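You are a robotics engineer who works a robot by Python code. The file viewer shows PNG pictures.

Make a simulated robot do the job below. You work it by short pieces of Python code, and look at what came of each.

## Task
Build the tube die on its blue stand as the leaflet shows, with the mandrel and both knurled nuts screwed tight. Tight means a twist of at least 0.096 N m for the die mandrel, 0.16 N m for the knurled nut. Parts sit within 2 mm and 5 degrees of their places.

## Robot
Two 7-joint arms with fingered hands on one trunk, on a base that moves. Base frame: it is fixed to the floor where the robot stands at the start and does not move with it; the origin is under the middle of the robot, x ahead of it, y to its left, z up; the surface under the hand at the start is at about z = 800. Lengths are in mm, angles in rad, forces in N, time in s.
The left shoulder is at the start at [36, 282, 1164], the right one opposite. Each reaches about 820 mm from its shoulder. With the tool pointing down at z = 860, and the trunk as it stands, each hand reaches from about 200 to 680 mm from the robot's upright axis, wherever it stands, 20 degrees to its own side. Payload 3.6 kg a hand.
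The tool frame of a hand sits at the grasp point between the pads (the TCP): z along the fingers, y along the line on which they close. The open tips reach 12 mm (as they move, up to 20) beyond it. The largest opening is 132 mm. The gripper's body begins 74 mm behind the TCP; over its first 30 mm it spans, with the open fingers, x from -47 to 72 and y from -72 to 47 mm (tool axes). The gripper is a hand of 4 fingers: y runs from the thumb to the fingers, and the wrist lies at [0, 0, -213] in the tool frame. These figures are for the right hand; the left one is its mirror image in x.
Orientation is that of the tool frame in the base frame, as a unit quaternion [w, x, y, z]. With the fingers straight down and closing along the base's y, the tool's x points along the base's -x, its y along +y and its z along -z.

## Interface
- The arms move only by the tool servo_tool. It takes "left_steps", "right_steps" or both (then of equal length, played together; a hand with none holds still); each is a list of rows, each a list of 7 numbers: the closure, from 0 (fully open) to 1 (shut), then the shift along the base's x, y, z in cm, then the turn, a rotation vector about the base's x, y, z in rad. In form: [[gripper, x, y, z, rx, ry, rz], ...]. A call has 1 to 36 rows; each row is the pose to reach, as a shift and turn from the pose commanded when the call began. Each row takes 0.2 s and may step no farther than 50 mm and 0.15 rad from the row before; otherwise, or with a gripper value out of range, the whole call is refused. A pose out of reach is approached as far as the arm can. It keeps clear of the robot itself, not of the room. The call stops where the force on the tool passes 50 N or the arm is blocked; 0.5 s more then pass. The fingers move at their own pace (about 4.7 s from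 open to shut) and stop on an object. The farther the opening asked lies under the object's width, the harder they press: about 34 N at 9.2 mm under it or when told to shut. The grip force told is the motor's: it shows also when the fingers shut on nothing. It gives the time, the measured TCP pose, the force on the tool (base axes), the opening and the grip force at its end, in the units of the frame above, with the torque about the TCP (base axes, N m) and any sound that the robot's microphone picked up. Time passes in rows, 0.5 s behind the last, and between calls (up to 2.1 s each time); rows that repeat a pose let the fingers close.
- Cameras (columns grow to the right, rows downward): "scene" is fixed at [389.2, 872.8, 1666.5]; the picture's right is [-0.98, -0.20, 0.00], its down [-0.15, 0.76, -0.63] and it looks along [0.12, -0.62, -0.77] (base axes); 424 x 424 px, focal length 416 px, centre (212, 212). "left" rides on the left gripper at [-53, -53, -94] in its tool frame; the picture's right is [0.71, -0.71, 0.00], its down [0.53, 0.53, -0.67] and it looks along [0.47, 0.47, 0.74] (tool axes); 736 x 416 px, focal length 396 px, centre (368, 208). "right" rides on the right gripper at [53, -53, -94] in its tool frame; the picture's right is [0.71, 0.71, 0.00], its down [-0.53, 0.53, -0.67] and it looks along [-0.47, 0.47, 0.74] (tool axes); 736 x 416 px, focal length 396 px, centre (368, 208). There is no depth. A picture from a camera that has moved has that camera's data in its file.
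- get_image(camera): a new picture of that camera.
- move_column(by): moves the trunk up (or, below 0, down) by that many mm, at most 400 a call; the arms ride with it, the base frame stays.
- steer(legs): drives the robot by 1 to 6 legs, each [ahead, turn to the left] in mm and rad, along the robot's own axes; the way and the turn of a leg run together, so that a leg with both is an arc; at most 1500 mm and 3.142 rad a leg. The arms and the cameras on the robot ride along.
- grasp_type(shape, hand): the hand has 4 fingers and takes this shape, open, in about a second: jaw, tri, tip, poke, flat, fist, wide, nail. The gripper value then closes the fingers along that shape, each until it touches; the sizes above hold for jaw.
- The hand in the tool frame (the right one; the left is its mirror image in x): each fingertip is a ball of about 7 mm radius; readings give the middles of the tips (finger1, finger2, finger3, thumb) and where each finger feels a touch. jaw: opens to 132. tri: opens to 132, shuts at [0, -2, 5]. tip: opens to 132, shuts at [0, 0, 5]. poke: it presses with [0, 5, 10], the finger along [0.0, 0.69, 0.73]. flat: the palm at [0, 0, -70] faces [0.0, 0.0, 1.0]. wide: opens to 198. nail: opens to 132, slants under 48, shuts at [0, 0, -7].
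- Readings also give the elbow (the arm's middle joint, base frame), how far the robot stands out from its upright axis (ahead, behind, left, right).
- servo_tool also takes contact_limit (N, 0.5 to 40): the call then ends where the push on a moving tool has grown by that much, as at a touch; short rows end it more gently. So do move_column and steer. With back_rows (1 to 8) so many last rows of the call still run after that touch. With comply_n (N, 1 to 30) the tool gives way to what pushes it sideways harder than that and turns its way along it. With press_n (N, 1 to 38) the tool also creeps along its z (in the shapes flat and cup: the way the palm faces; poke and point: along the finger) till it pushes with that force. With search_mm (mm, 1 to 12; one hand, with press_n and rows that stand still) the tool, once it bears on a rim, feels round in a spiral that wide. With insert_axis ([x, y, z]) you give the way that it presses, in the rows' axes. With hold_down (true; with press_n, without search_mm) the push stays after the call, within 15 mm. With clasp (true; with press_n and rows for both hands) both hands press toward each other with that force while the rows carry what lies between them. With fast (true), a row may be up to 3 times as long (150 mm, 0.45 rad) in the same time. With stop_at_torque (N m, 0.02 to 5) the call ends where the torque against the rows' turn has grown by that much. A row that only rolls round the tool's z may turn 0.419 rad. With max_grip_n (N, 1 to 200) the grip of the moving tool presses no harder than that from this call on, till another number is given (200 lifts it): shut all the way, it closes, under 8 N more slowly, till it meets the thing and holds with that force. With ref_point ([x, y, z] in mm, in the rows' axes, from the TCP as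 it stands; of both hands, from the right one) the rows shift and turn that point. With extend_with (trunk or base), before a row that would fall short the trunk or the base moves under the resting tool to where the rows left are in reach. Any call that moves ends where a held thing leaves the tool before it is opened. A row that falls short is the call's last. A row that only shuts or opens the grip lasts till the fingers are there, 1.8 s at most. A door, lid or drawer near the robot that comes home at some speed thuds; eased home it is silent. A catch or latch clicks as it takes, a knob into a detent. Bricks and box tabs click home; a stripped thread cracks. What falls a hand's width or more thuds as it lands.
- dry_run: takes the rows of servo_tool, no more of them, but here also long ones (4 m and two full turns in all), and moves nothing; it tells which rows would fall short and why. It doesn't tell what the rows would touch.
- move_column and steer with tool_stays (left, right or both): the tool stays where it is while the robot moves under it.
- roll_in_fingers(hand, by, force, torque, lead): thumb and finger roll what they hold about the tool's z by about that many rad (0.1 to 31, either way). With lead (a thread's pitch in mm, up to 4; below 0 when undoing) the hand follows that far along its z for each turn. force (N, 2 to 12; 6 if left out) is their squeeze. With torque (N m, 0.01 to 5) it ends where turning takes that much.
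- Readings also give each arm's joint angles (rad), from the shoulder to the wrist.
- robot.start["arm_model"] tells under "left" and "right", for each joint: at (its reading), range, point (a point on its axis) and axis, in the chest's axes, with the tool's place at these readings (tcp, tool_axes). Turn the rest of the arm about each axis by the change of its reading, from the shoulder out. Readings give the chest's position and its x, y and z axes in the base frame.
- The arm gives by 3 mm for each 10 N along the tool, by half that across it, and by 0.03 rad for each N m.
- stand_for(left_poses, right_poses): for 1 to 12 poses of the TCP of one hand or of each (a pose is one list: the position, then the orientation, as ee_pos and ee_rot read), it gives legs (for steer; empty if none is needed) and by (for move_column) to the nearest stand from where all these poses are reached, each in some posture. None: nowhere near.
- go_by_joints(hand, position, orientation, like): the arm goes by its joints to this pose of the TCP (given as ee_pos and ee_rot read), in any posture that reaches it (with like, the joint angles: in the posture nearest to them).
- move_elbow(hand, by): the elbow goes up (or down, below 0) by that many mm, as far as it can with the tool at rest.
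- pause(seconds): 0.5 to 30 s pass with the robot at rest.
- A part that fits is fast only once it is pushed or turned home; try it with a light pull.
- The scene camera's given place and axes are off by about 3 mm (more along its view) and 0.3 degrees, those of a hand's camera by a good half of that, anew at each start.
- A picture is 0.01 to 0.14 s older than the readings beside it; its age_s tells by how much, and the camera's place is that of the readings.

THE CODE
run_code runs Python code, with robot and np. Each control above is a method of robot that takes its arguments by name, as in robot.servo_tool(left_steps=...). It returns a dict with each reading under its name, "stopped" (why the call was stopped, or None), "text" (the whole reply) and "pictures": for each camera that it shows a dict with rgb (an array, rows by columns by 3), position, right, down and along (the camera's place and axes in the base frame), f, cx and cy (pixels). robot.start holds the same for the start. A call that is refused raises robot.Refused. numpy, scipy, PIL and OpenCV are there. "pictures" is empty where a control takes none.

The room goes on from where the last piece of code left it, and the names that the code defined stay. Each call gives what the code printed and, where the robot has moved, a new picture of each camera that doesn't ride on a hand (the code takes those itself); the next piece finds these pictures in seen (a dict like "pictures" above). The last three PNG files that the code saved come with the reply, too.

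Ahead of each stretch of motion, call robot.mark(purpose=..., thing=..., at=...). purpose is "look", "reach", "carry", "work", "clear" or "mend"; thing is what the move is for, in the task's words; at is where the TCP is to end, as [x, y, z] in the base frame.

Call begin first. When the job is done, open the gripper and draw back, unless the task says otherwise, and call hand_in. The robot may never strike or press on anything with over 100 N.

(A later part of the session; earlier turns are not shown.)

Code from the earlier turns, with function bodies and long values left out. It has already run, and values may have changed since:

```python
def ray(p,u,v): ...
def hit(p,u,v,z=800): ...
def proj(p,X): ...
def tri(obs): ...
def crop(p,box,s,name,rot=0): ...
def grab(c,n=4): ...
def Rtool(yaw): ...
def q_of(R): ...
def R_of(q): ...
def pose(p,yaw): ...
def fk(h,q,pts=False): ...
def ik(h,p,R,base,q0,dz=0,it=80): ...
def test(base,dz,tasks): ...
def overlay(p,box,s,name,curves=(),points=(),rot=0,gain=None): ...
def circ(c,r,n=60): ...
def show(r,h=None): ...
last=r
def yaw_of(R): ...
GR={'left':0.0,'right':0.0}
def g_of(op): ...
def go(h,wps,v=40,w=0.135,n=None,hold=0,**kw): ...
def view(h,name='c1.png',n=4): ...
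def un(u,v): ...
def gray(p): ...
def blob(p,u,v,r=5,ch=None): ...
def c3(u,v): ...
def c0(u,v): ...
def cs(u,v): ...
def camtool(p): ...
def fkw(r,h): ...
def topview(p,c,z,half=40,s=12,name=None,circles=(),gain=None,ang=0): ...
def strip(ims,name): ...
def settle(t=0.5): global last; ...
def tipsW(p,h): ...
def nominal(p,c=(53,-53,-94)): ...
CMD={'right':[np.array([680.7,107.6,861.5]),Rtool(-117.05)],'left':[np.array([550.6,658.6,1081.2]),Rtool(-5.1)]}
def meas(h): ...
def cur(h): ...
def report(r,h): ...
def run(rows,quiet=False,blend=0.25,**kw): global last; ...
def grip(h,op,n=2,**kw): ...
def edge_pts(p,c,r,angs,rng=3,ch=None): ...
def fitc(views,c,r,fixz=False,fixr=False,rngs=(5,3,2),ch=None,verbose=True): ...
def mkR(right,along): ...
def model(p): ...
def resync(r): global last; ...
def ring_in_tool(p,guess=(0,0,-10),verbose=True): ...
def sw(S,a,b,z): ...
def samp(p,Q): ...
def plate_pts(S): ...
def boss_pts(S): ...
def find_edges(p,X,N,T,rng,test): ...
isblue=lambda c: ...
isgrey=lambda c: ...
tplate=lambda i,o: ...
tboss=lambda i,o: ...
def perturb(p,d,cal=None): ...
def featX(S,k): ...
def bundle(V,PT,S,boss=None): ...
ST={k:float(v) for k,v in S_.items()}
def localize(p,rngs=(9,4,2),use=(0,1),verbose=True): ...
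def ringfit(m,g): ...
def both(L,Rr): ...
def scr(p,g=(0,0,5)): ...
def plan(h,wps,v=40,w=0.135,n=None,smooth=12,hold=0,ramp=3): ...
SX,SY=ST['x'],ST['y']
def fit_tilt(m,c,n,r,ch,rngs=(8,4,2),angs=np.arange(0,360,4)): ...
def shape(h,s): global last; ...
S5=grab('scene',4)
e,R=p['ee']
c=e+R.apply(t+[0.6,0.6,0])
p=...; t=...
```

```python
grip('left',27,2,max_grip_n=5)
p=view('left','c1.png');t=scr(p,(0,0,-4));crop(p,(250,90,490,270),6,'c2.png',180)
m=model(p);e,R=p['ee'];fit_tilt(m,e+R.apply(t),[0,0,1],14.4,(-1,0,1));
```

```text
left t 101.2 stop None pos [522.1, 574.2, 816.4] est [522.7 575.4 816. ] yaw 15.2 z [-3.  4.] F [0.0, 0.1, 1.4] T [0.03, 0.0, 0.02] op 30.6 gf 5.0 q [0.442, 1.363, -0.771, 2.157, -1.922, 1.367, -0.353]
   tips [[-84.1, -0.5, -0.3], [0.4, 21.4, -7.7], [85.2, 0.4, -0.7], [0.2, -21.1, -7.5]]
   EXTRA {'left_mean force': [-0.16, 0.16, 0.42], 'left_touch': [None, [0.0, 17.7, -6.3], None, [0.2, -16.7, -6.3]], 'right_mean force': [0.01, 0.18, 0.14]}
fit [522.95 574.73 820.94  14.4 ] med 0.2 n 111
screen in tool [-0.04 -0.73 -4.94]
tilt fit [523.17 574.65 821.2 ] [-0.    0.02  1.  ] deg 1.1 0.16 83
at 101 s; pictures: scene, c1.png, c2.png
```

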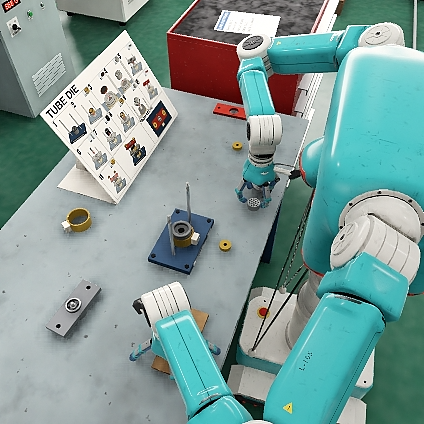

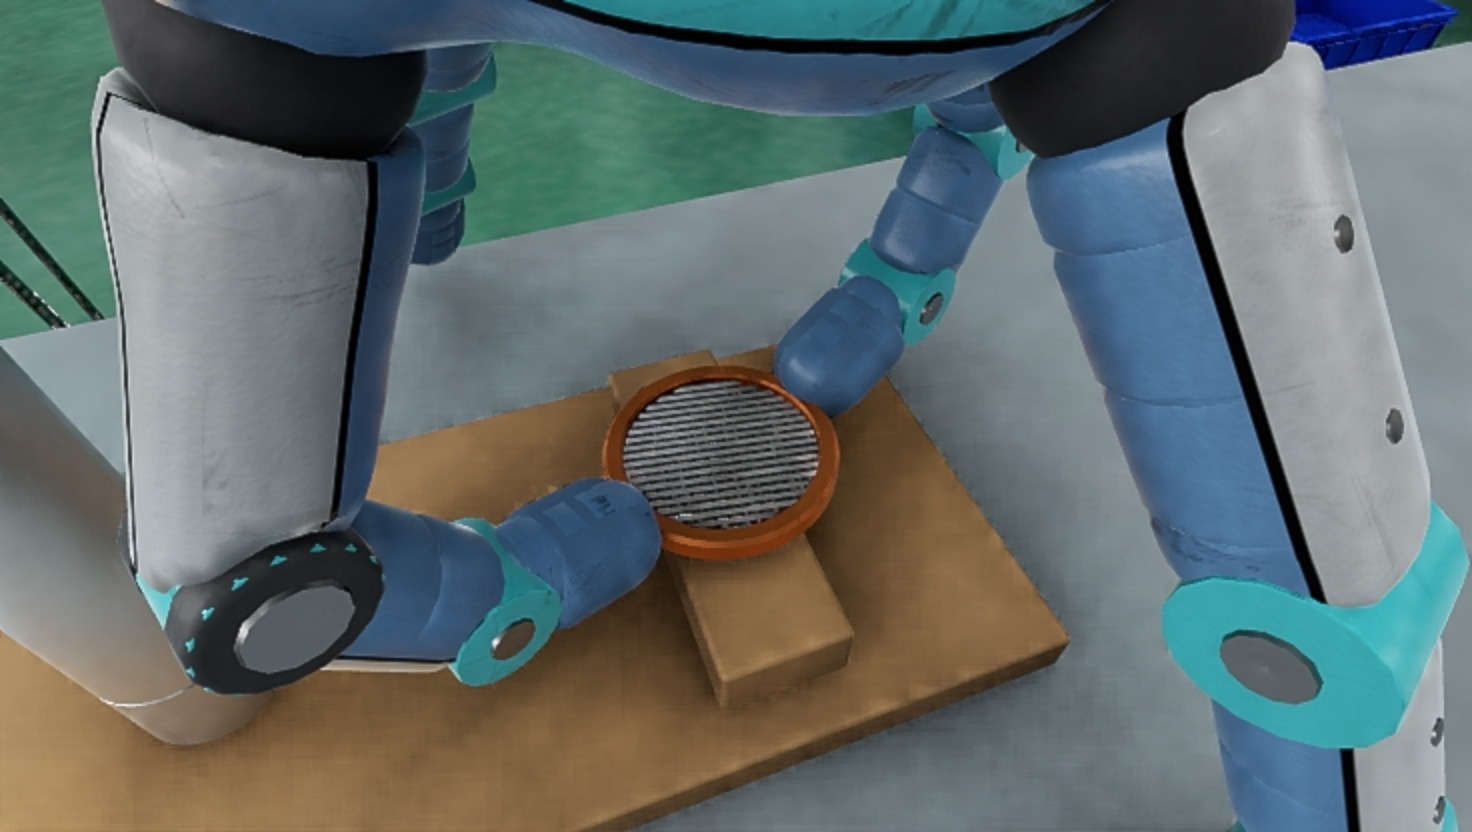

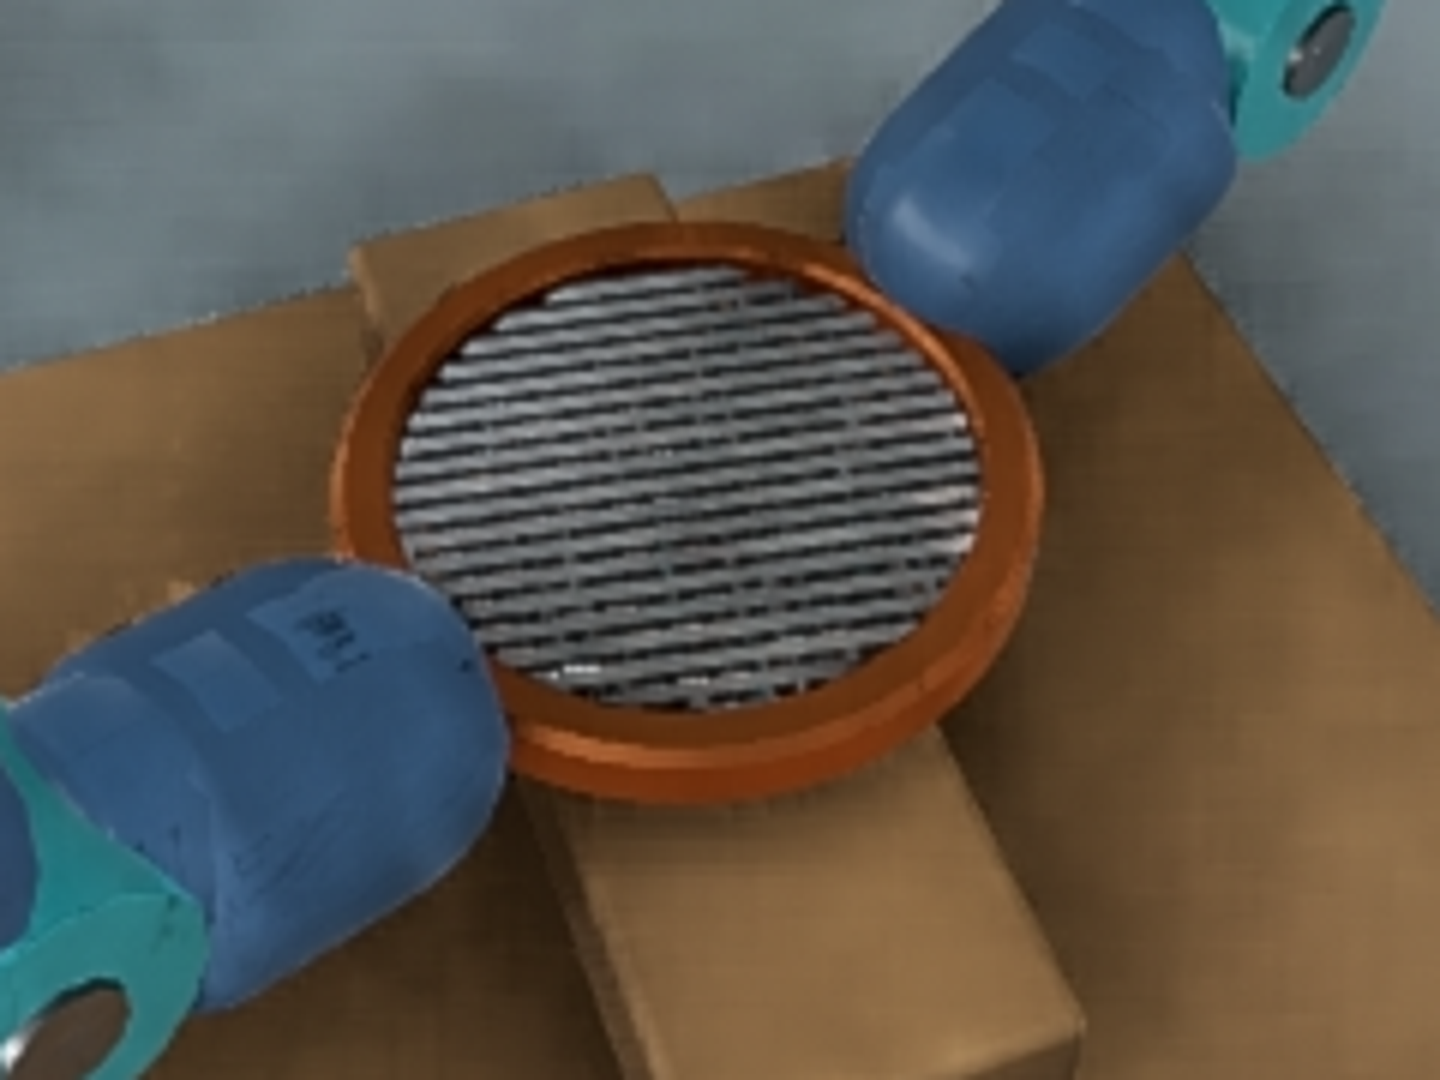

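```python
e=CMD['left'][0]
go('left',[(e+[0,0,8],None,None)],v=3,hold=3)
p=view('left','c1.png');t=scr(p,(0,0,-2));crop(p,(250,90,490,270),6,'c2.png',180)
m=model(p);e,R=p['ee'];fit_tilt(m,e+R.apply(t),[0,0,1],14.4,(-1,0,1));
```

```text
left t 102.8 stop None pos [522.6, 576.1, 825.1] est [522.7 575.6 824.3] yaw 15.2 z [-3.  4.] F [0.0, -0.4, -0.7] T [-0.02, 0.0, 0.03] op 29.4 gf 4.9 q [0.449, 1.381, -0.759, 2.171, -1.899, 1.377, -0.349]
   tips [[-79.3, -0.2, 2.5], [-0.3, 20.9, -6.8], [79.0, -0.7, 2.5], [-0.6, -20.0, -7.4]]
   EXTRA {'left_mean force': [0.38, 0.33, 0.04], 'left_touch': [None, [2.8, 17.2, -1.5], None, [-0.3, -16.6, -4.9]], 'right_mean force': [-0.17, -0.04, 0.12]}
fit [520.63 575.95 825.48  14.4 ] med 0.45 n 82
screen in tool [ 1.9   0.88 -1.2 ]
tilt fit [522.73 575.45 827.74] [0.01 0.09 1.  ] deg 5.2 0.17 81
at 103 s; pictures: scene, c1.png, c2.png
```

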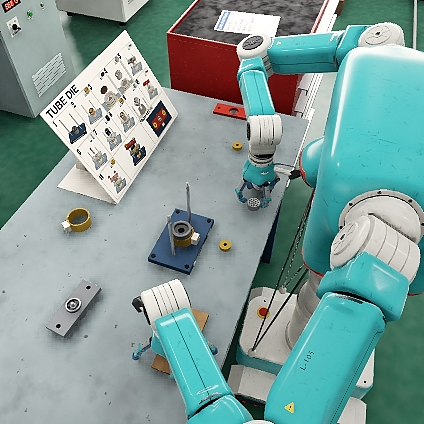

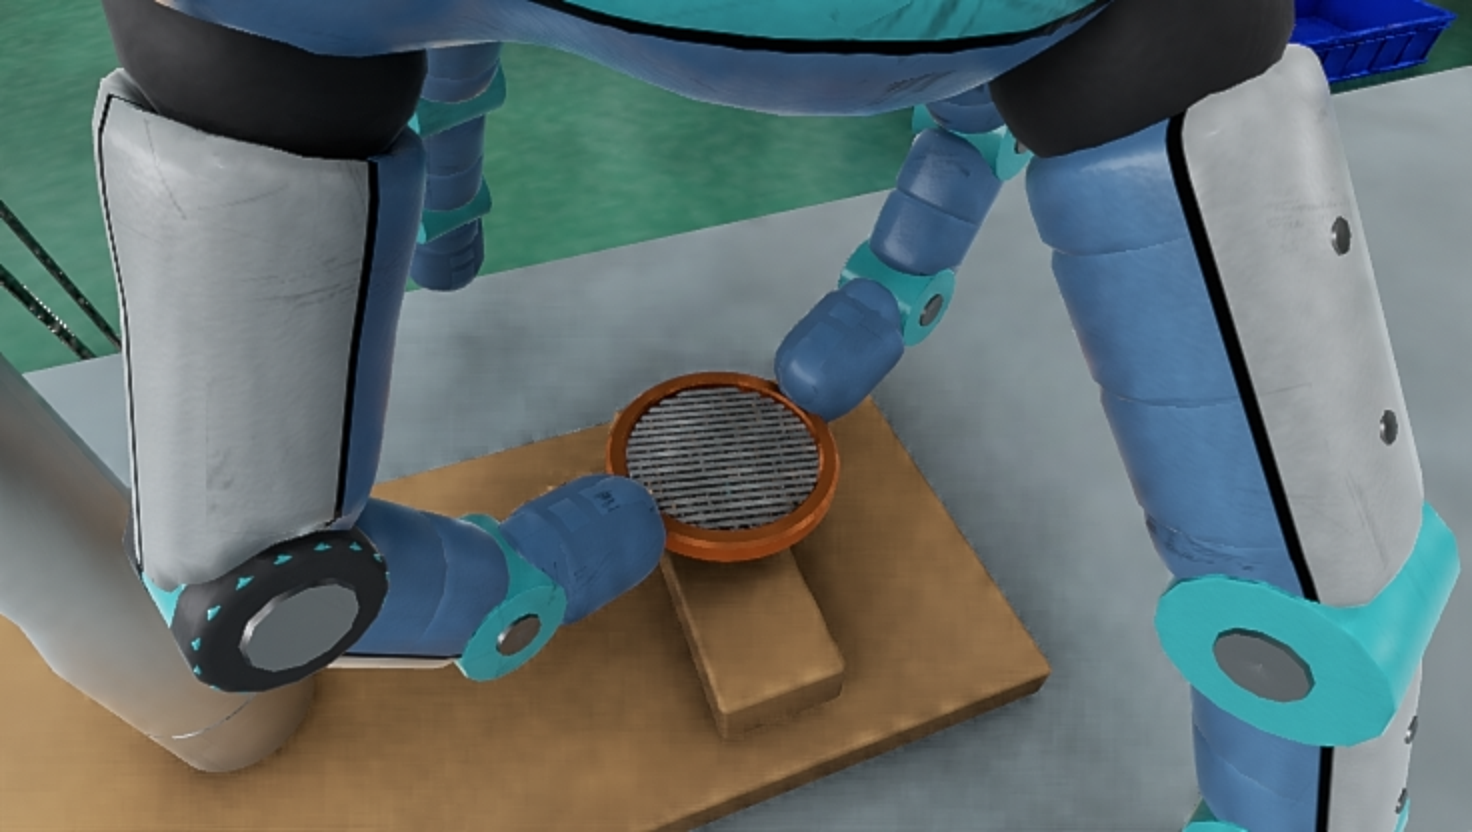

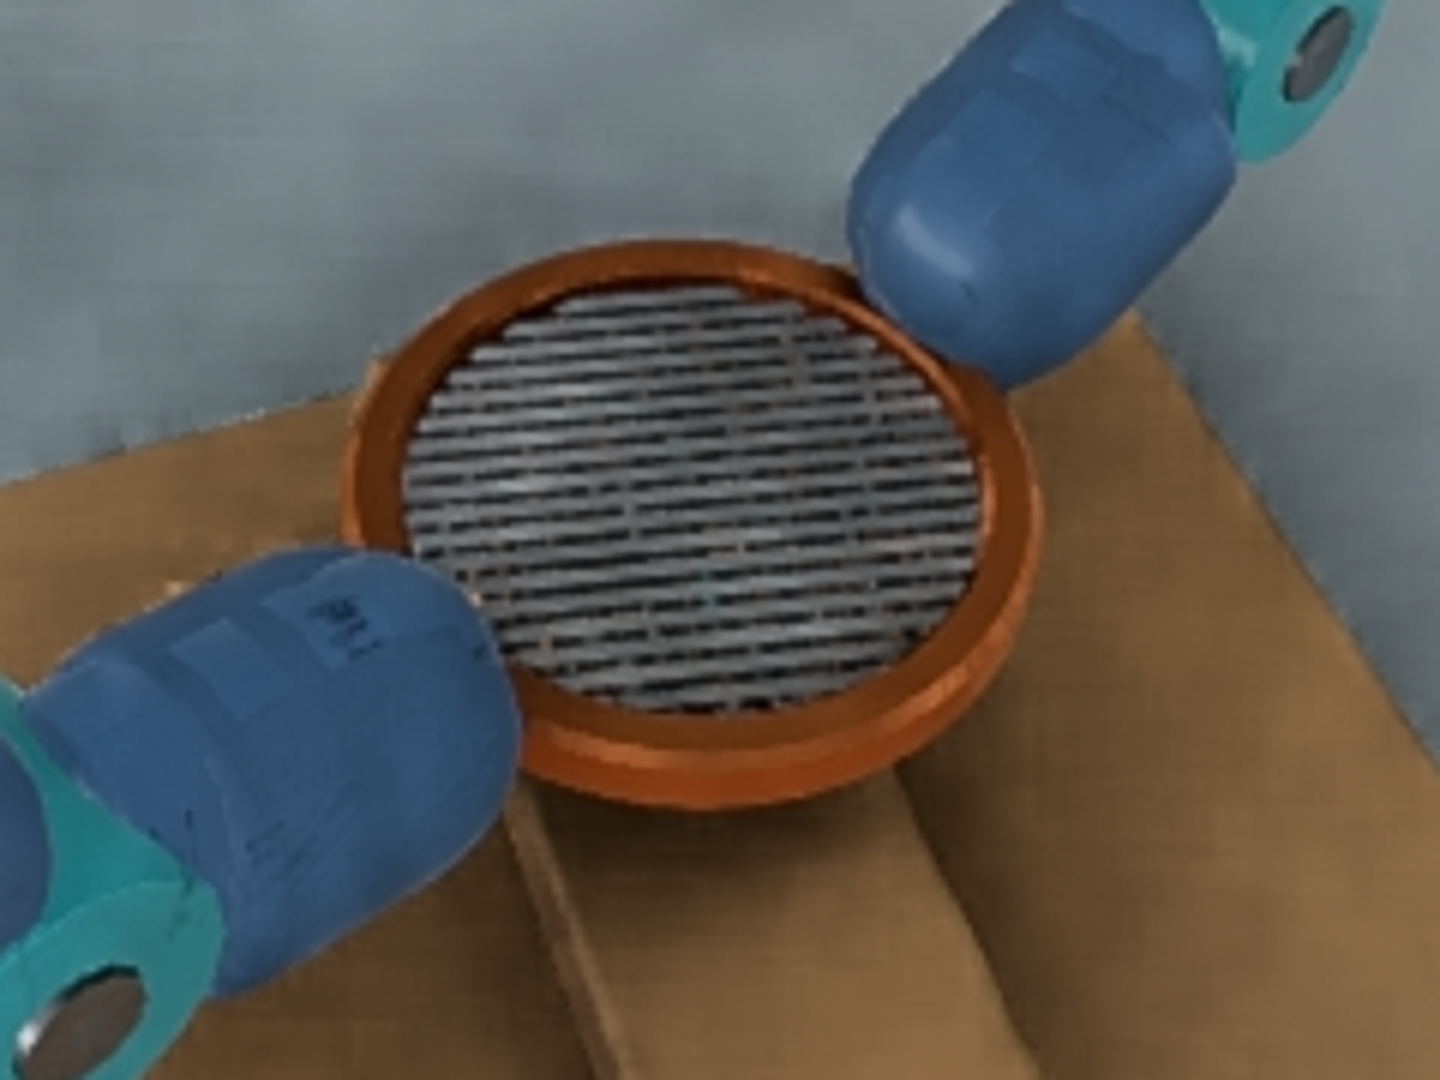

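```python
settle(3);report(last,'left')
p=view('left','c1.png');crop(p,(250,90,490,270),6,'c2.png',180)
m=model(p);e,R=p['ee'];fit_tilt(m,e+[0,0,3.4],[0,0.09,1],14.4,(-1,0,1));
```

```text
left t 105.8 stop None pos [522.6, 576.0, 825.0] est [522.7 575.6 824.3] yaw 15.2 z [-3.  4.] F [0.5, 0.6, -0.1] T [0.02, -0.01, 0.02] op 29.4 gf 4.3 q [0.449, 1.381, -0.759, 2.171, -1.899, 1.377, -0.349]
   tips [[-79.3, -0.2, 2.5], [-0.3, 20.9, -6.8], [79.0, -0.7, 2.5], [-0.6, -20.0, -7.4]]
   EXTRA {'left_mean force': [-0.08, 0.05, -0.12], 'left_touch': [None, [2.1, 17.0, -1.8], None, [0.0, -15.7, -5.3]], 'right_mean force': [0.03, -0.04, 0.08]}
tilt fit [522.74 575.45 827.77] [0.01 0.09 1.  ] deg 5.2 0.18 82
at 106 s; pictures: scene, c1.png, c2.png
```

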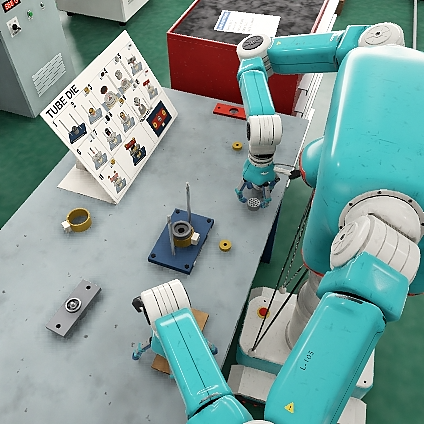

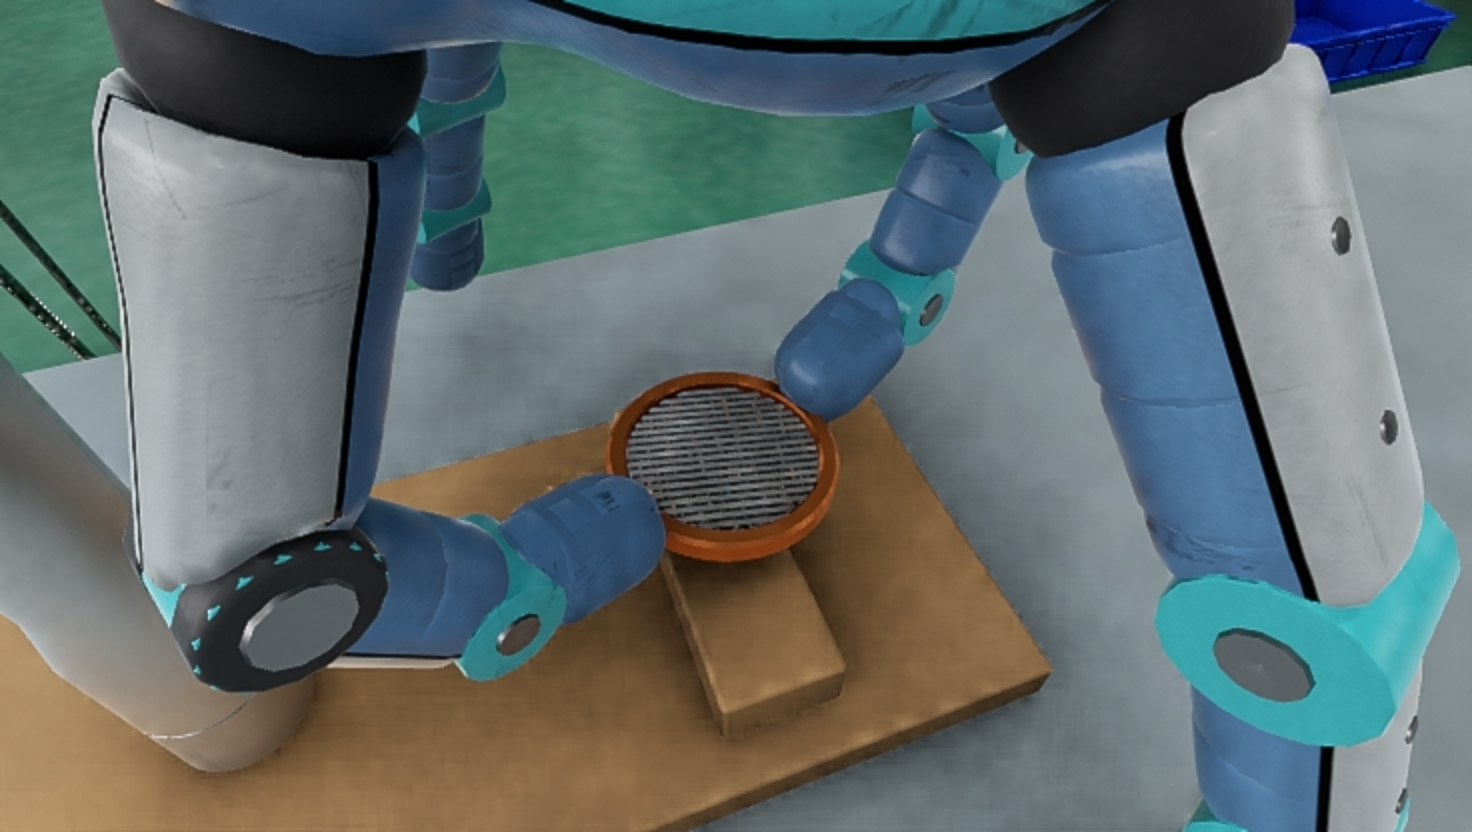

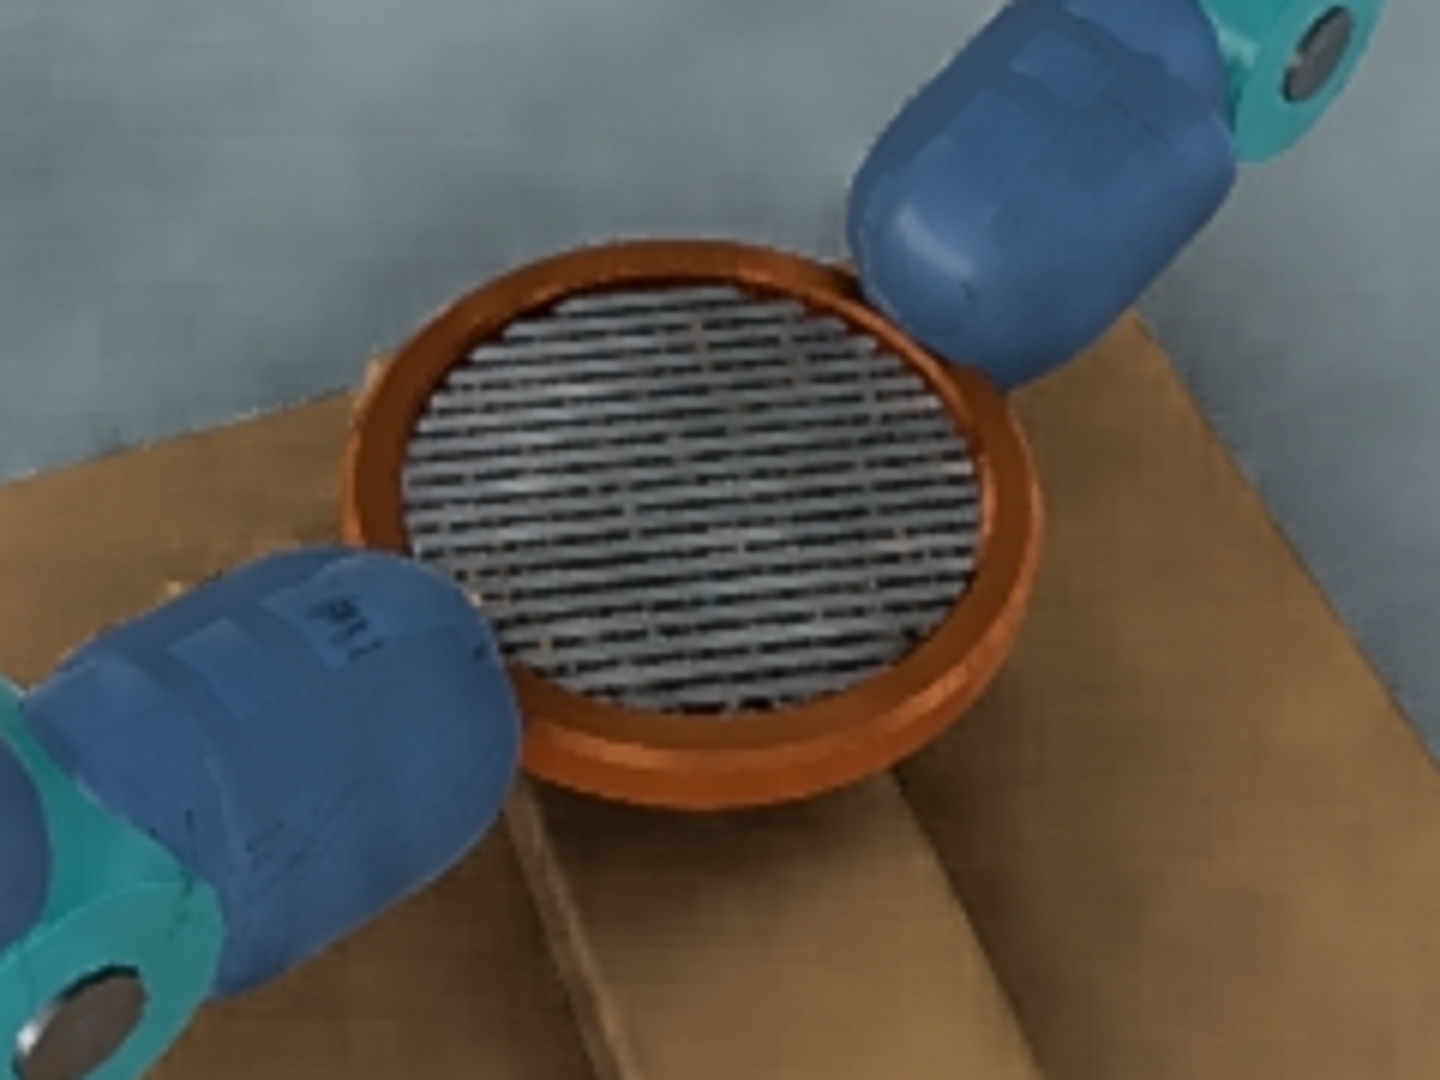

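```python
def scr_t(p,g=(0,0,-3.4),n=(0,.09,-1)):
    m=model(p);e,R=p['ee'];c,n,X=fit_tilt(m,e+R.apply(g),R.apply(n),14.4,(-1,0,1));t=R.inv().apply(c-e);print('in tool',t,R.inv().apply(n));return t
robot.mark(purpose='carry',thing='screen',at=[SX,SY,866])
e=CMD['left'][0]
go('left',[(e+[0,0,30],35.6,None)],v=6,w=.07)
p=view('left','c1.png');crop(p,(250,90,490,270),6,'c2.png',180);t=scr_t(p)
```

```text
left t 107.7 stop None pos [523.5, 575.4, 853.0] est [522.9 575.5 854. ] yaw 35.4 z [ 3. -3.] F [-0.2, -0.6, -0.1] T [-0.01, 0.0, -0.01] op 29.5 gf 5.2 q [0.452, 1.417, -0.684, 2.211, -1.833, 1.419, 0.007]
   tips [[-79.3, -0.2, 2.5], [-0.3, 20.9, -6.8], [79.0, -0.7, 2.5], [0.3, -20.9, -7.4]]
   EXTRA {'left_touch': [None, [2.1, 17.2, -1.5], None, [-0.4, -16.0, -4.1]]}
tilt fit [523.   575.27 856.81] [-0.01  0.07  1.  ] deg 3.9 0.2 81
in tool [ 0.07 -0.29 -2.85] [-0.03  0.06 -1.  ]
at 108 s; pictures: scene, c1.png, c2.png
```

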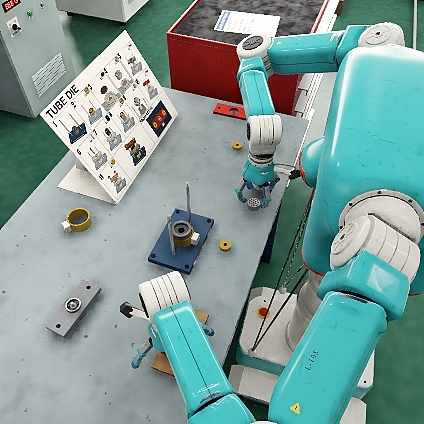

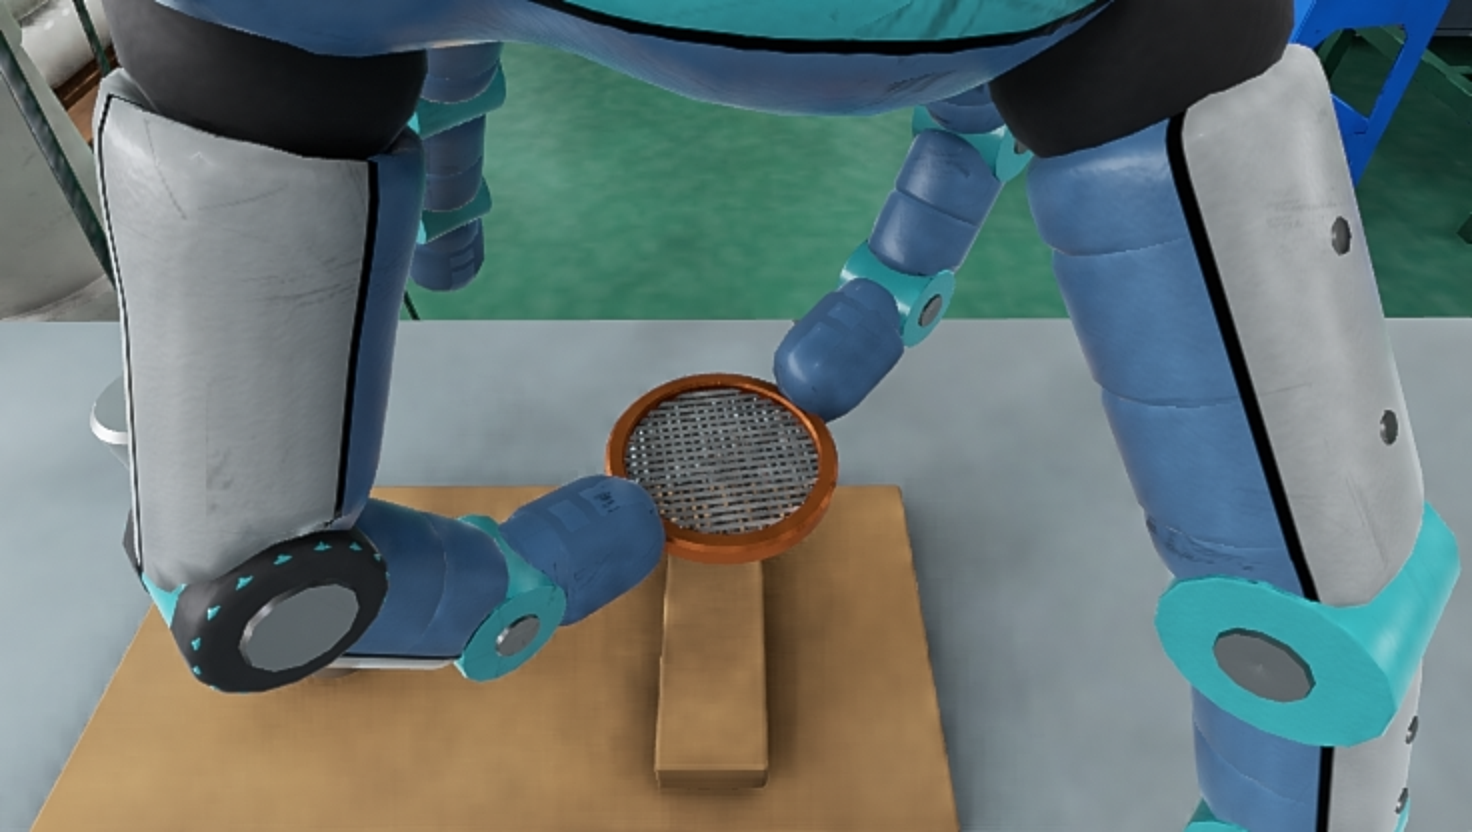

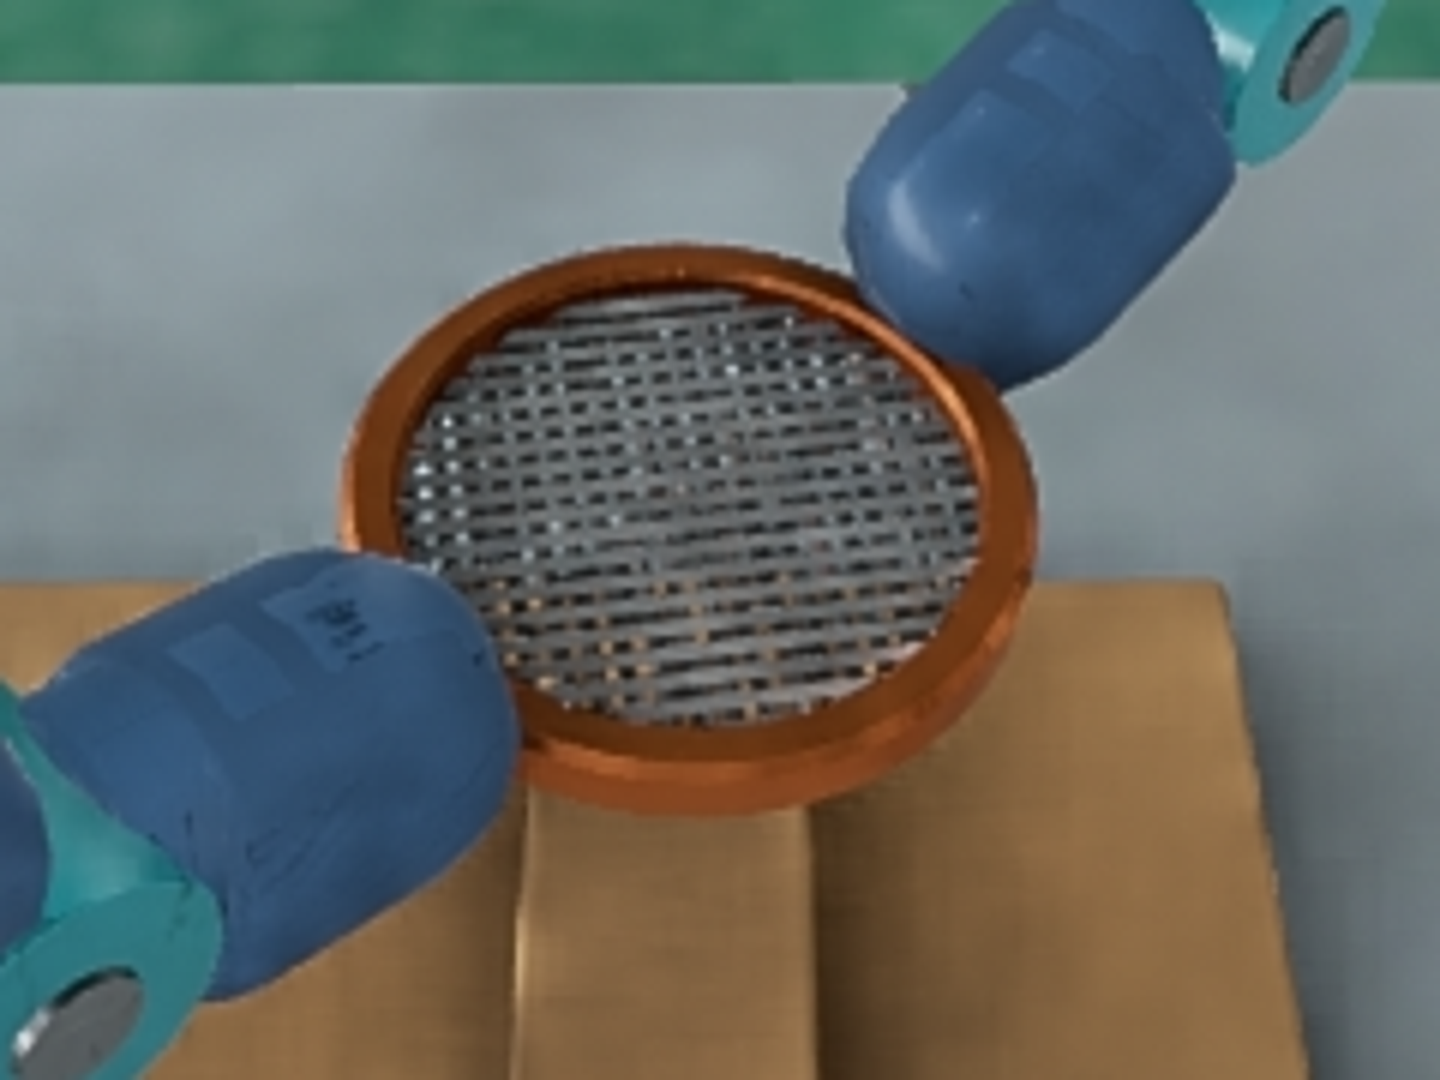

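```python
go('left',[([526,572,890],None,None),([568,450,905],None,None)],v=[8,13])
p=view('left','c1.png');crop(p,(250,90,490,270),6,'c2.png',180);t=scr_t(p,(0,0,-2.8),(0,.05,-1))
```

```text
left t 111.9 stop None pos [567.5, 448.9, 904.9] est [567.9 449.7 905. ] yaw 35.3 z [ 4. -1.] F [-0.4, 0.2, -0.3] T [-0.02, -0.04, 0.01] op 29.5 gf 4.7 q [0.848, 1.03, -0.792, 2.121, -1.812, 1.742, 0.276]
   tips [[-79.3, -0.2, 2.5], [-0.3, 20.9, -6.8], [79.0, -0.7, 2.5], [0.3, -20.9, -7.4]]
   EXTRA {'left_touch': [None, [1.5, 16.9, -2.6], None, [-0.3, -15.7, -3.5]]}
tilt fit [568.02 449.45 907.85] [-0.01  0.07  1.  ] deg 4.1 0.2 82
in tool [ 0.04 -0.31 -2.87] [-0.03  0.06 -1.  ]
at 112 s; pictures: scene, c1.png, c2.png
```

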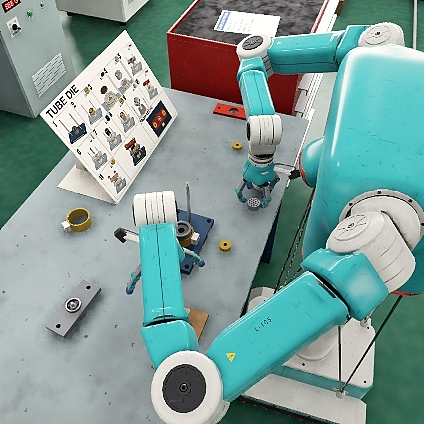

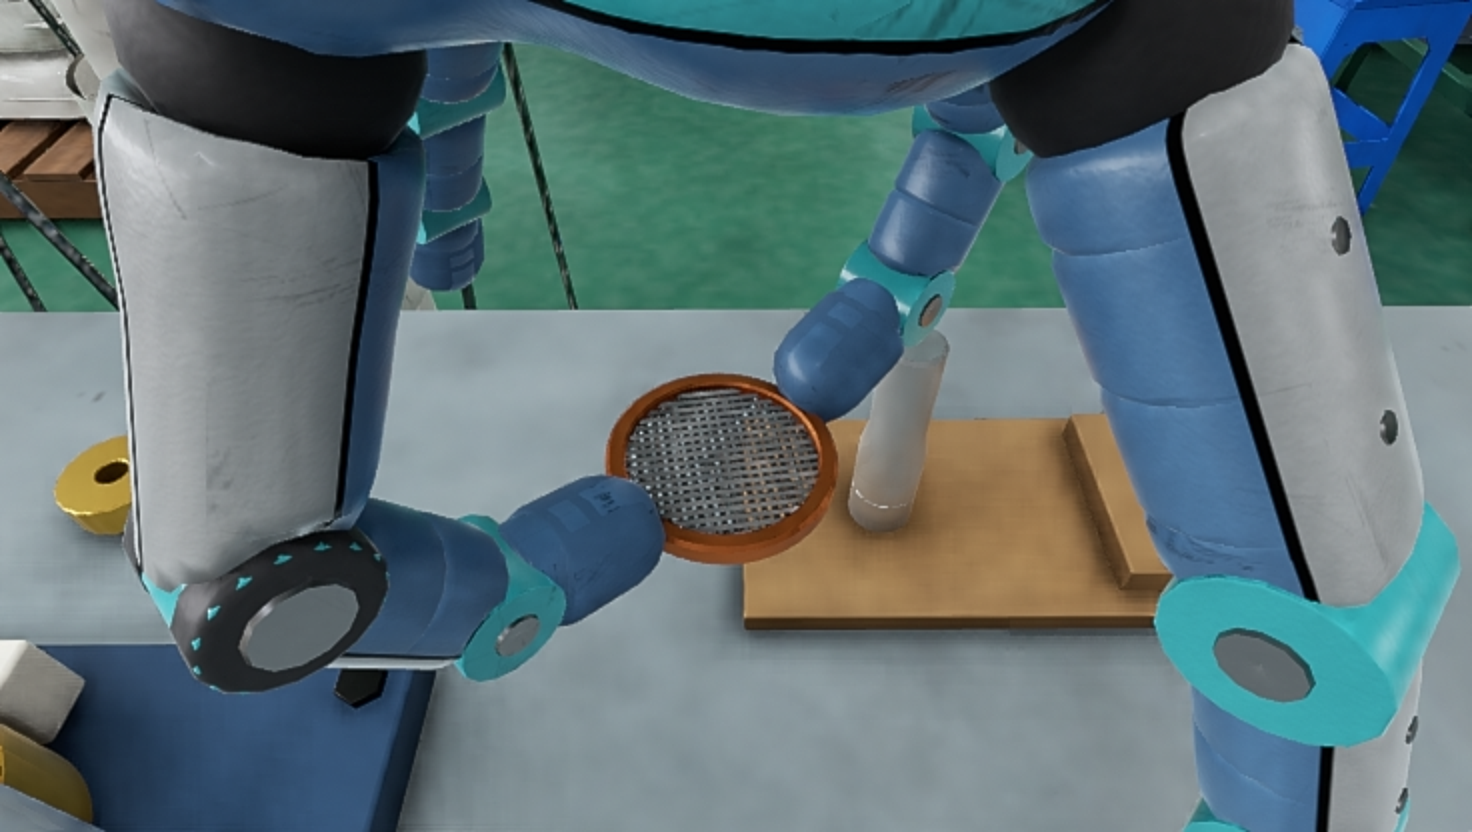

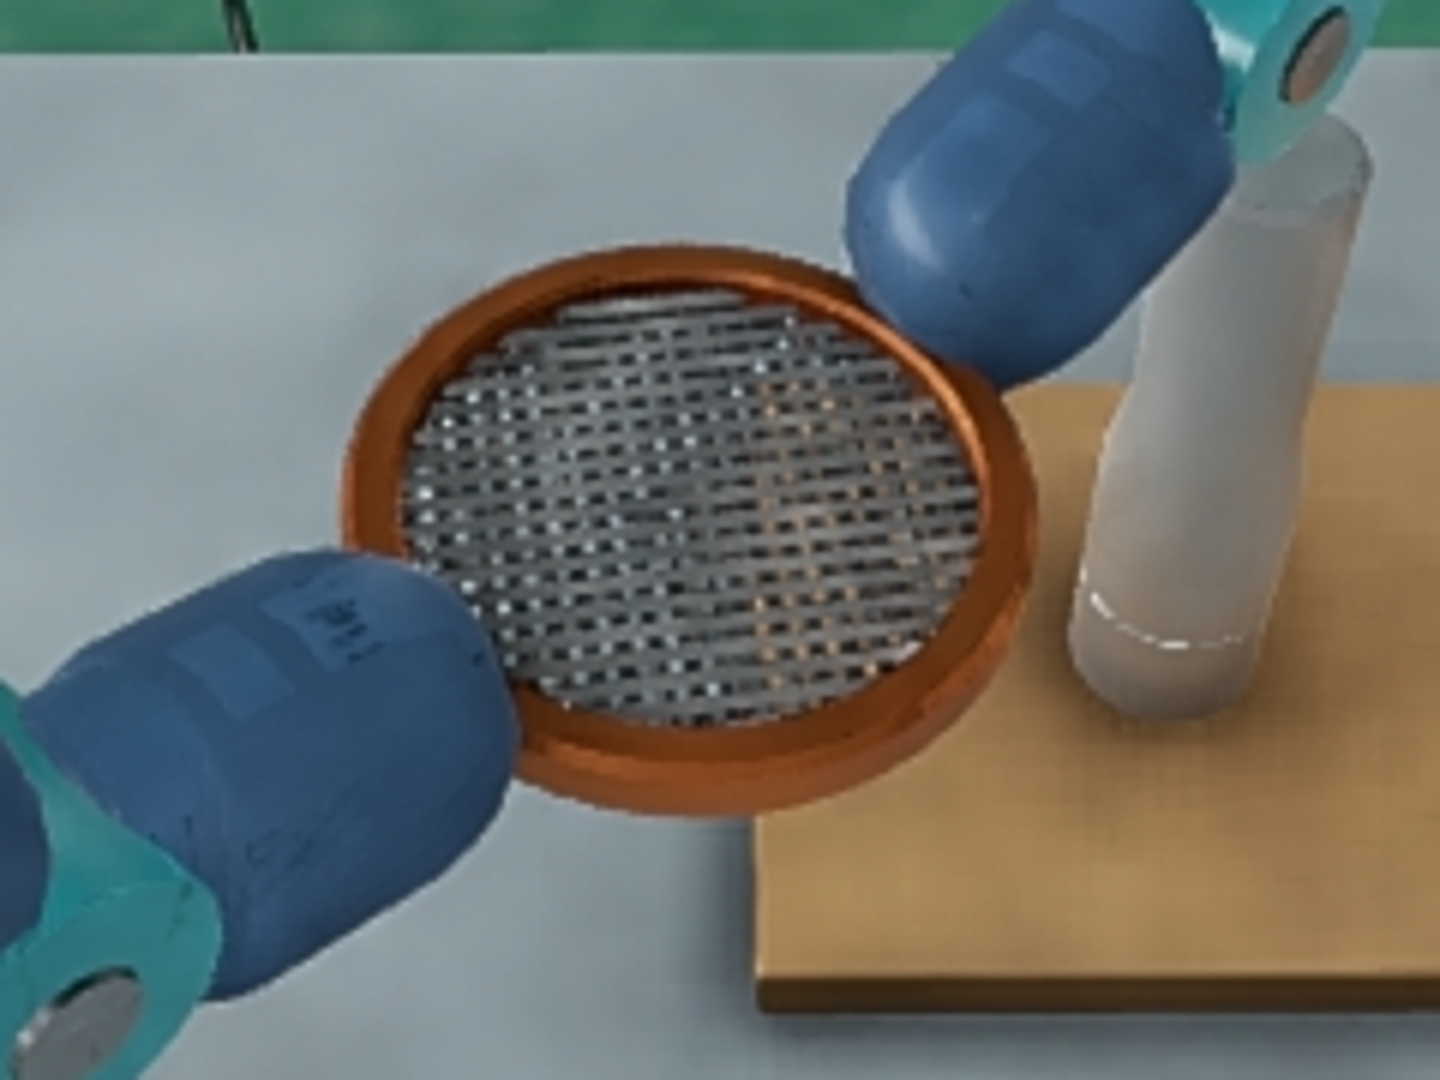

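```python
Lm=p
go('left',[([571,428,986],None,None),([SX,SY,986],35.6,None),([SX,SY,866],35.6,None)],v=[12,15,13])
L8=view('left','c1.png');t=scr_t(L8,(0,0,-2.8),(0,.05,-1));print(camtool(L8))
m,x=localize(L8,use=(0,),rngs=(14,6,3,2))
overlay(m,(130,0,600,300),3,'c2.png',[plate_pts(ST)[0],circ([SX,SY,856.3],19),circ([SX,SY,843.2],29.5),circ([SX,SY,855.3],25)],rot=180)
```

```text
left t 118.3 stop None pos [577.5, 286.3, 865.8] est [577.1 285.5 866. ] yaw 35.9 z [ 1. -2.] F [-0.2, 0.0, 0.0] T [0.02, -0.03, 0.0] op 29.4 gf 4.9 q [1.201, 0.618, -1.23, 1.815, -1.845, 1.555, 0.546]
   tips [[-79.3, -0.2, 2.5], [-0.3, 20.9, -6.8], [79.0, -0.7, 2.5], [0.3, -20.9, -7.4]]
   EXTRA {'left_touch': [None, [2.0, 16.5, -2.4], None, [-0.4, -16.3, -3.9]]}
tilt fit [577.26 285.08 868.89] [-0.01  0.07  1.  ] deg 4.0 0.19 80
in tool [ 0.07 -0.43 -2.94] [-0.03  0.06 -1.  ]
(array([-53.85, -52.81, -95.83]), array([ 0.71, -0.71, -0.  ]), array([0.47, 0.47, 0.74]))
loc [-3.85  0.23  0.    0.32  1.25  1.05] [36]
at 118 s; pictures: scene, c1.png, c2.png
```

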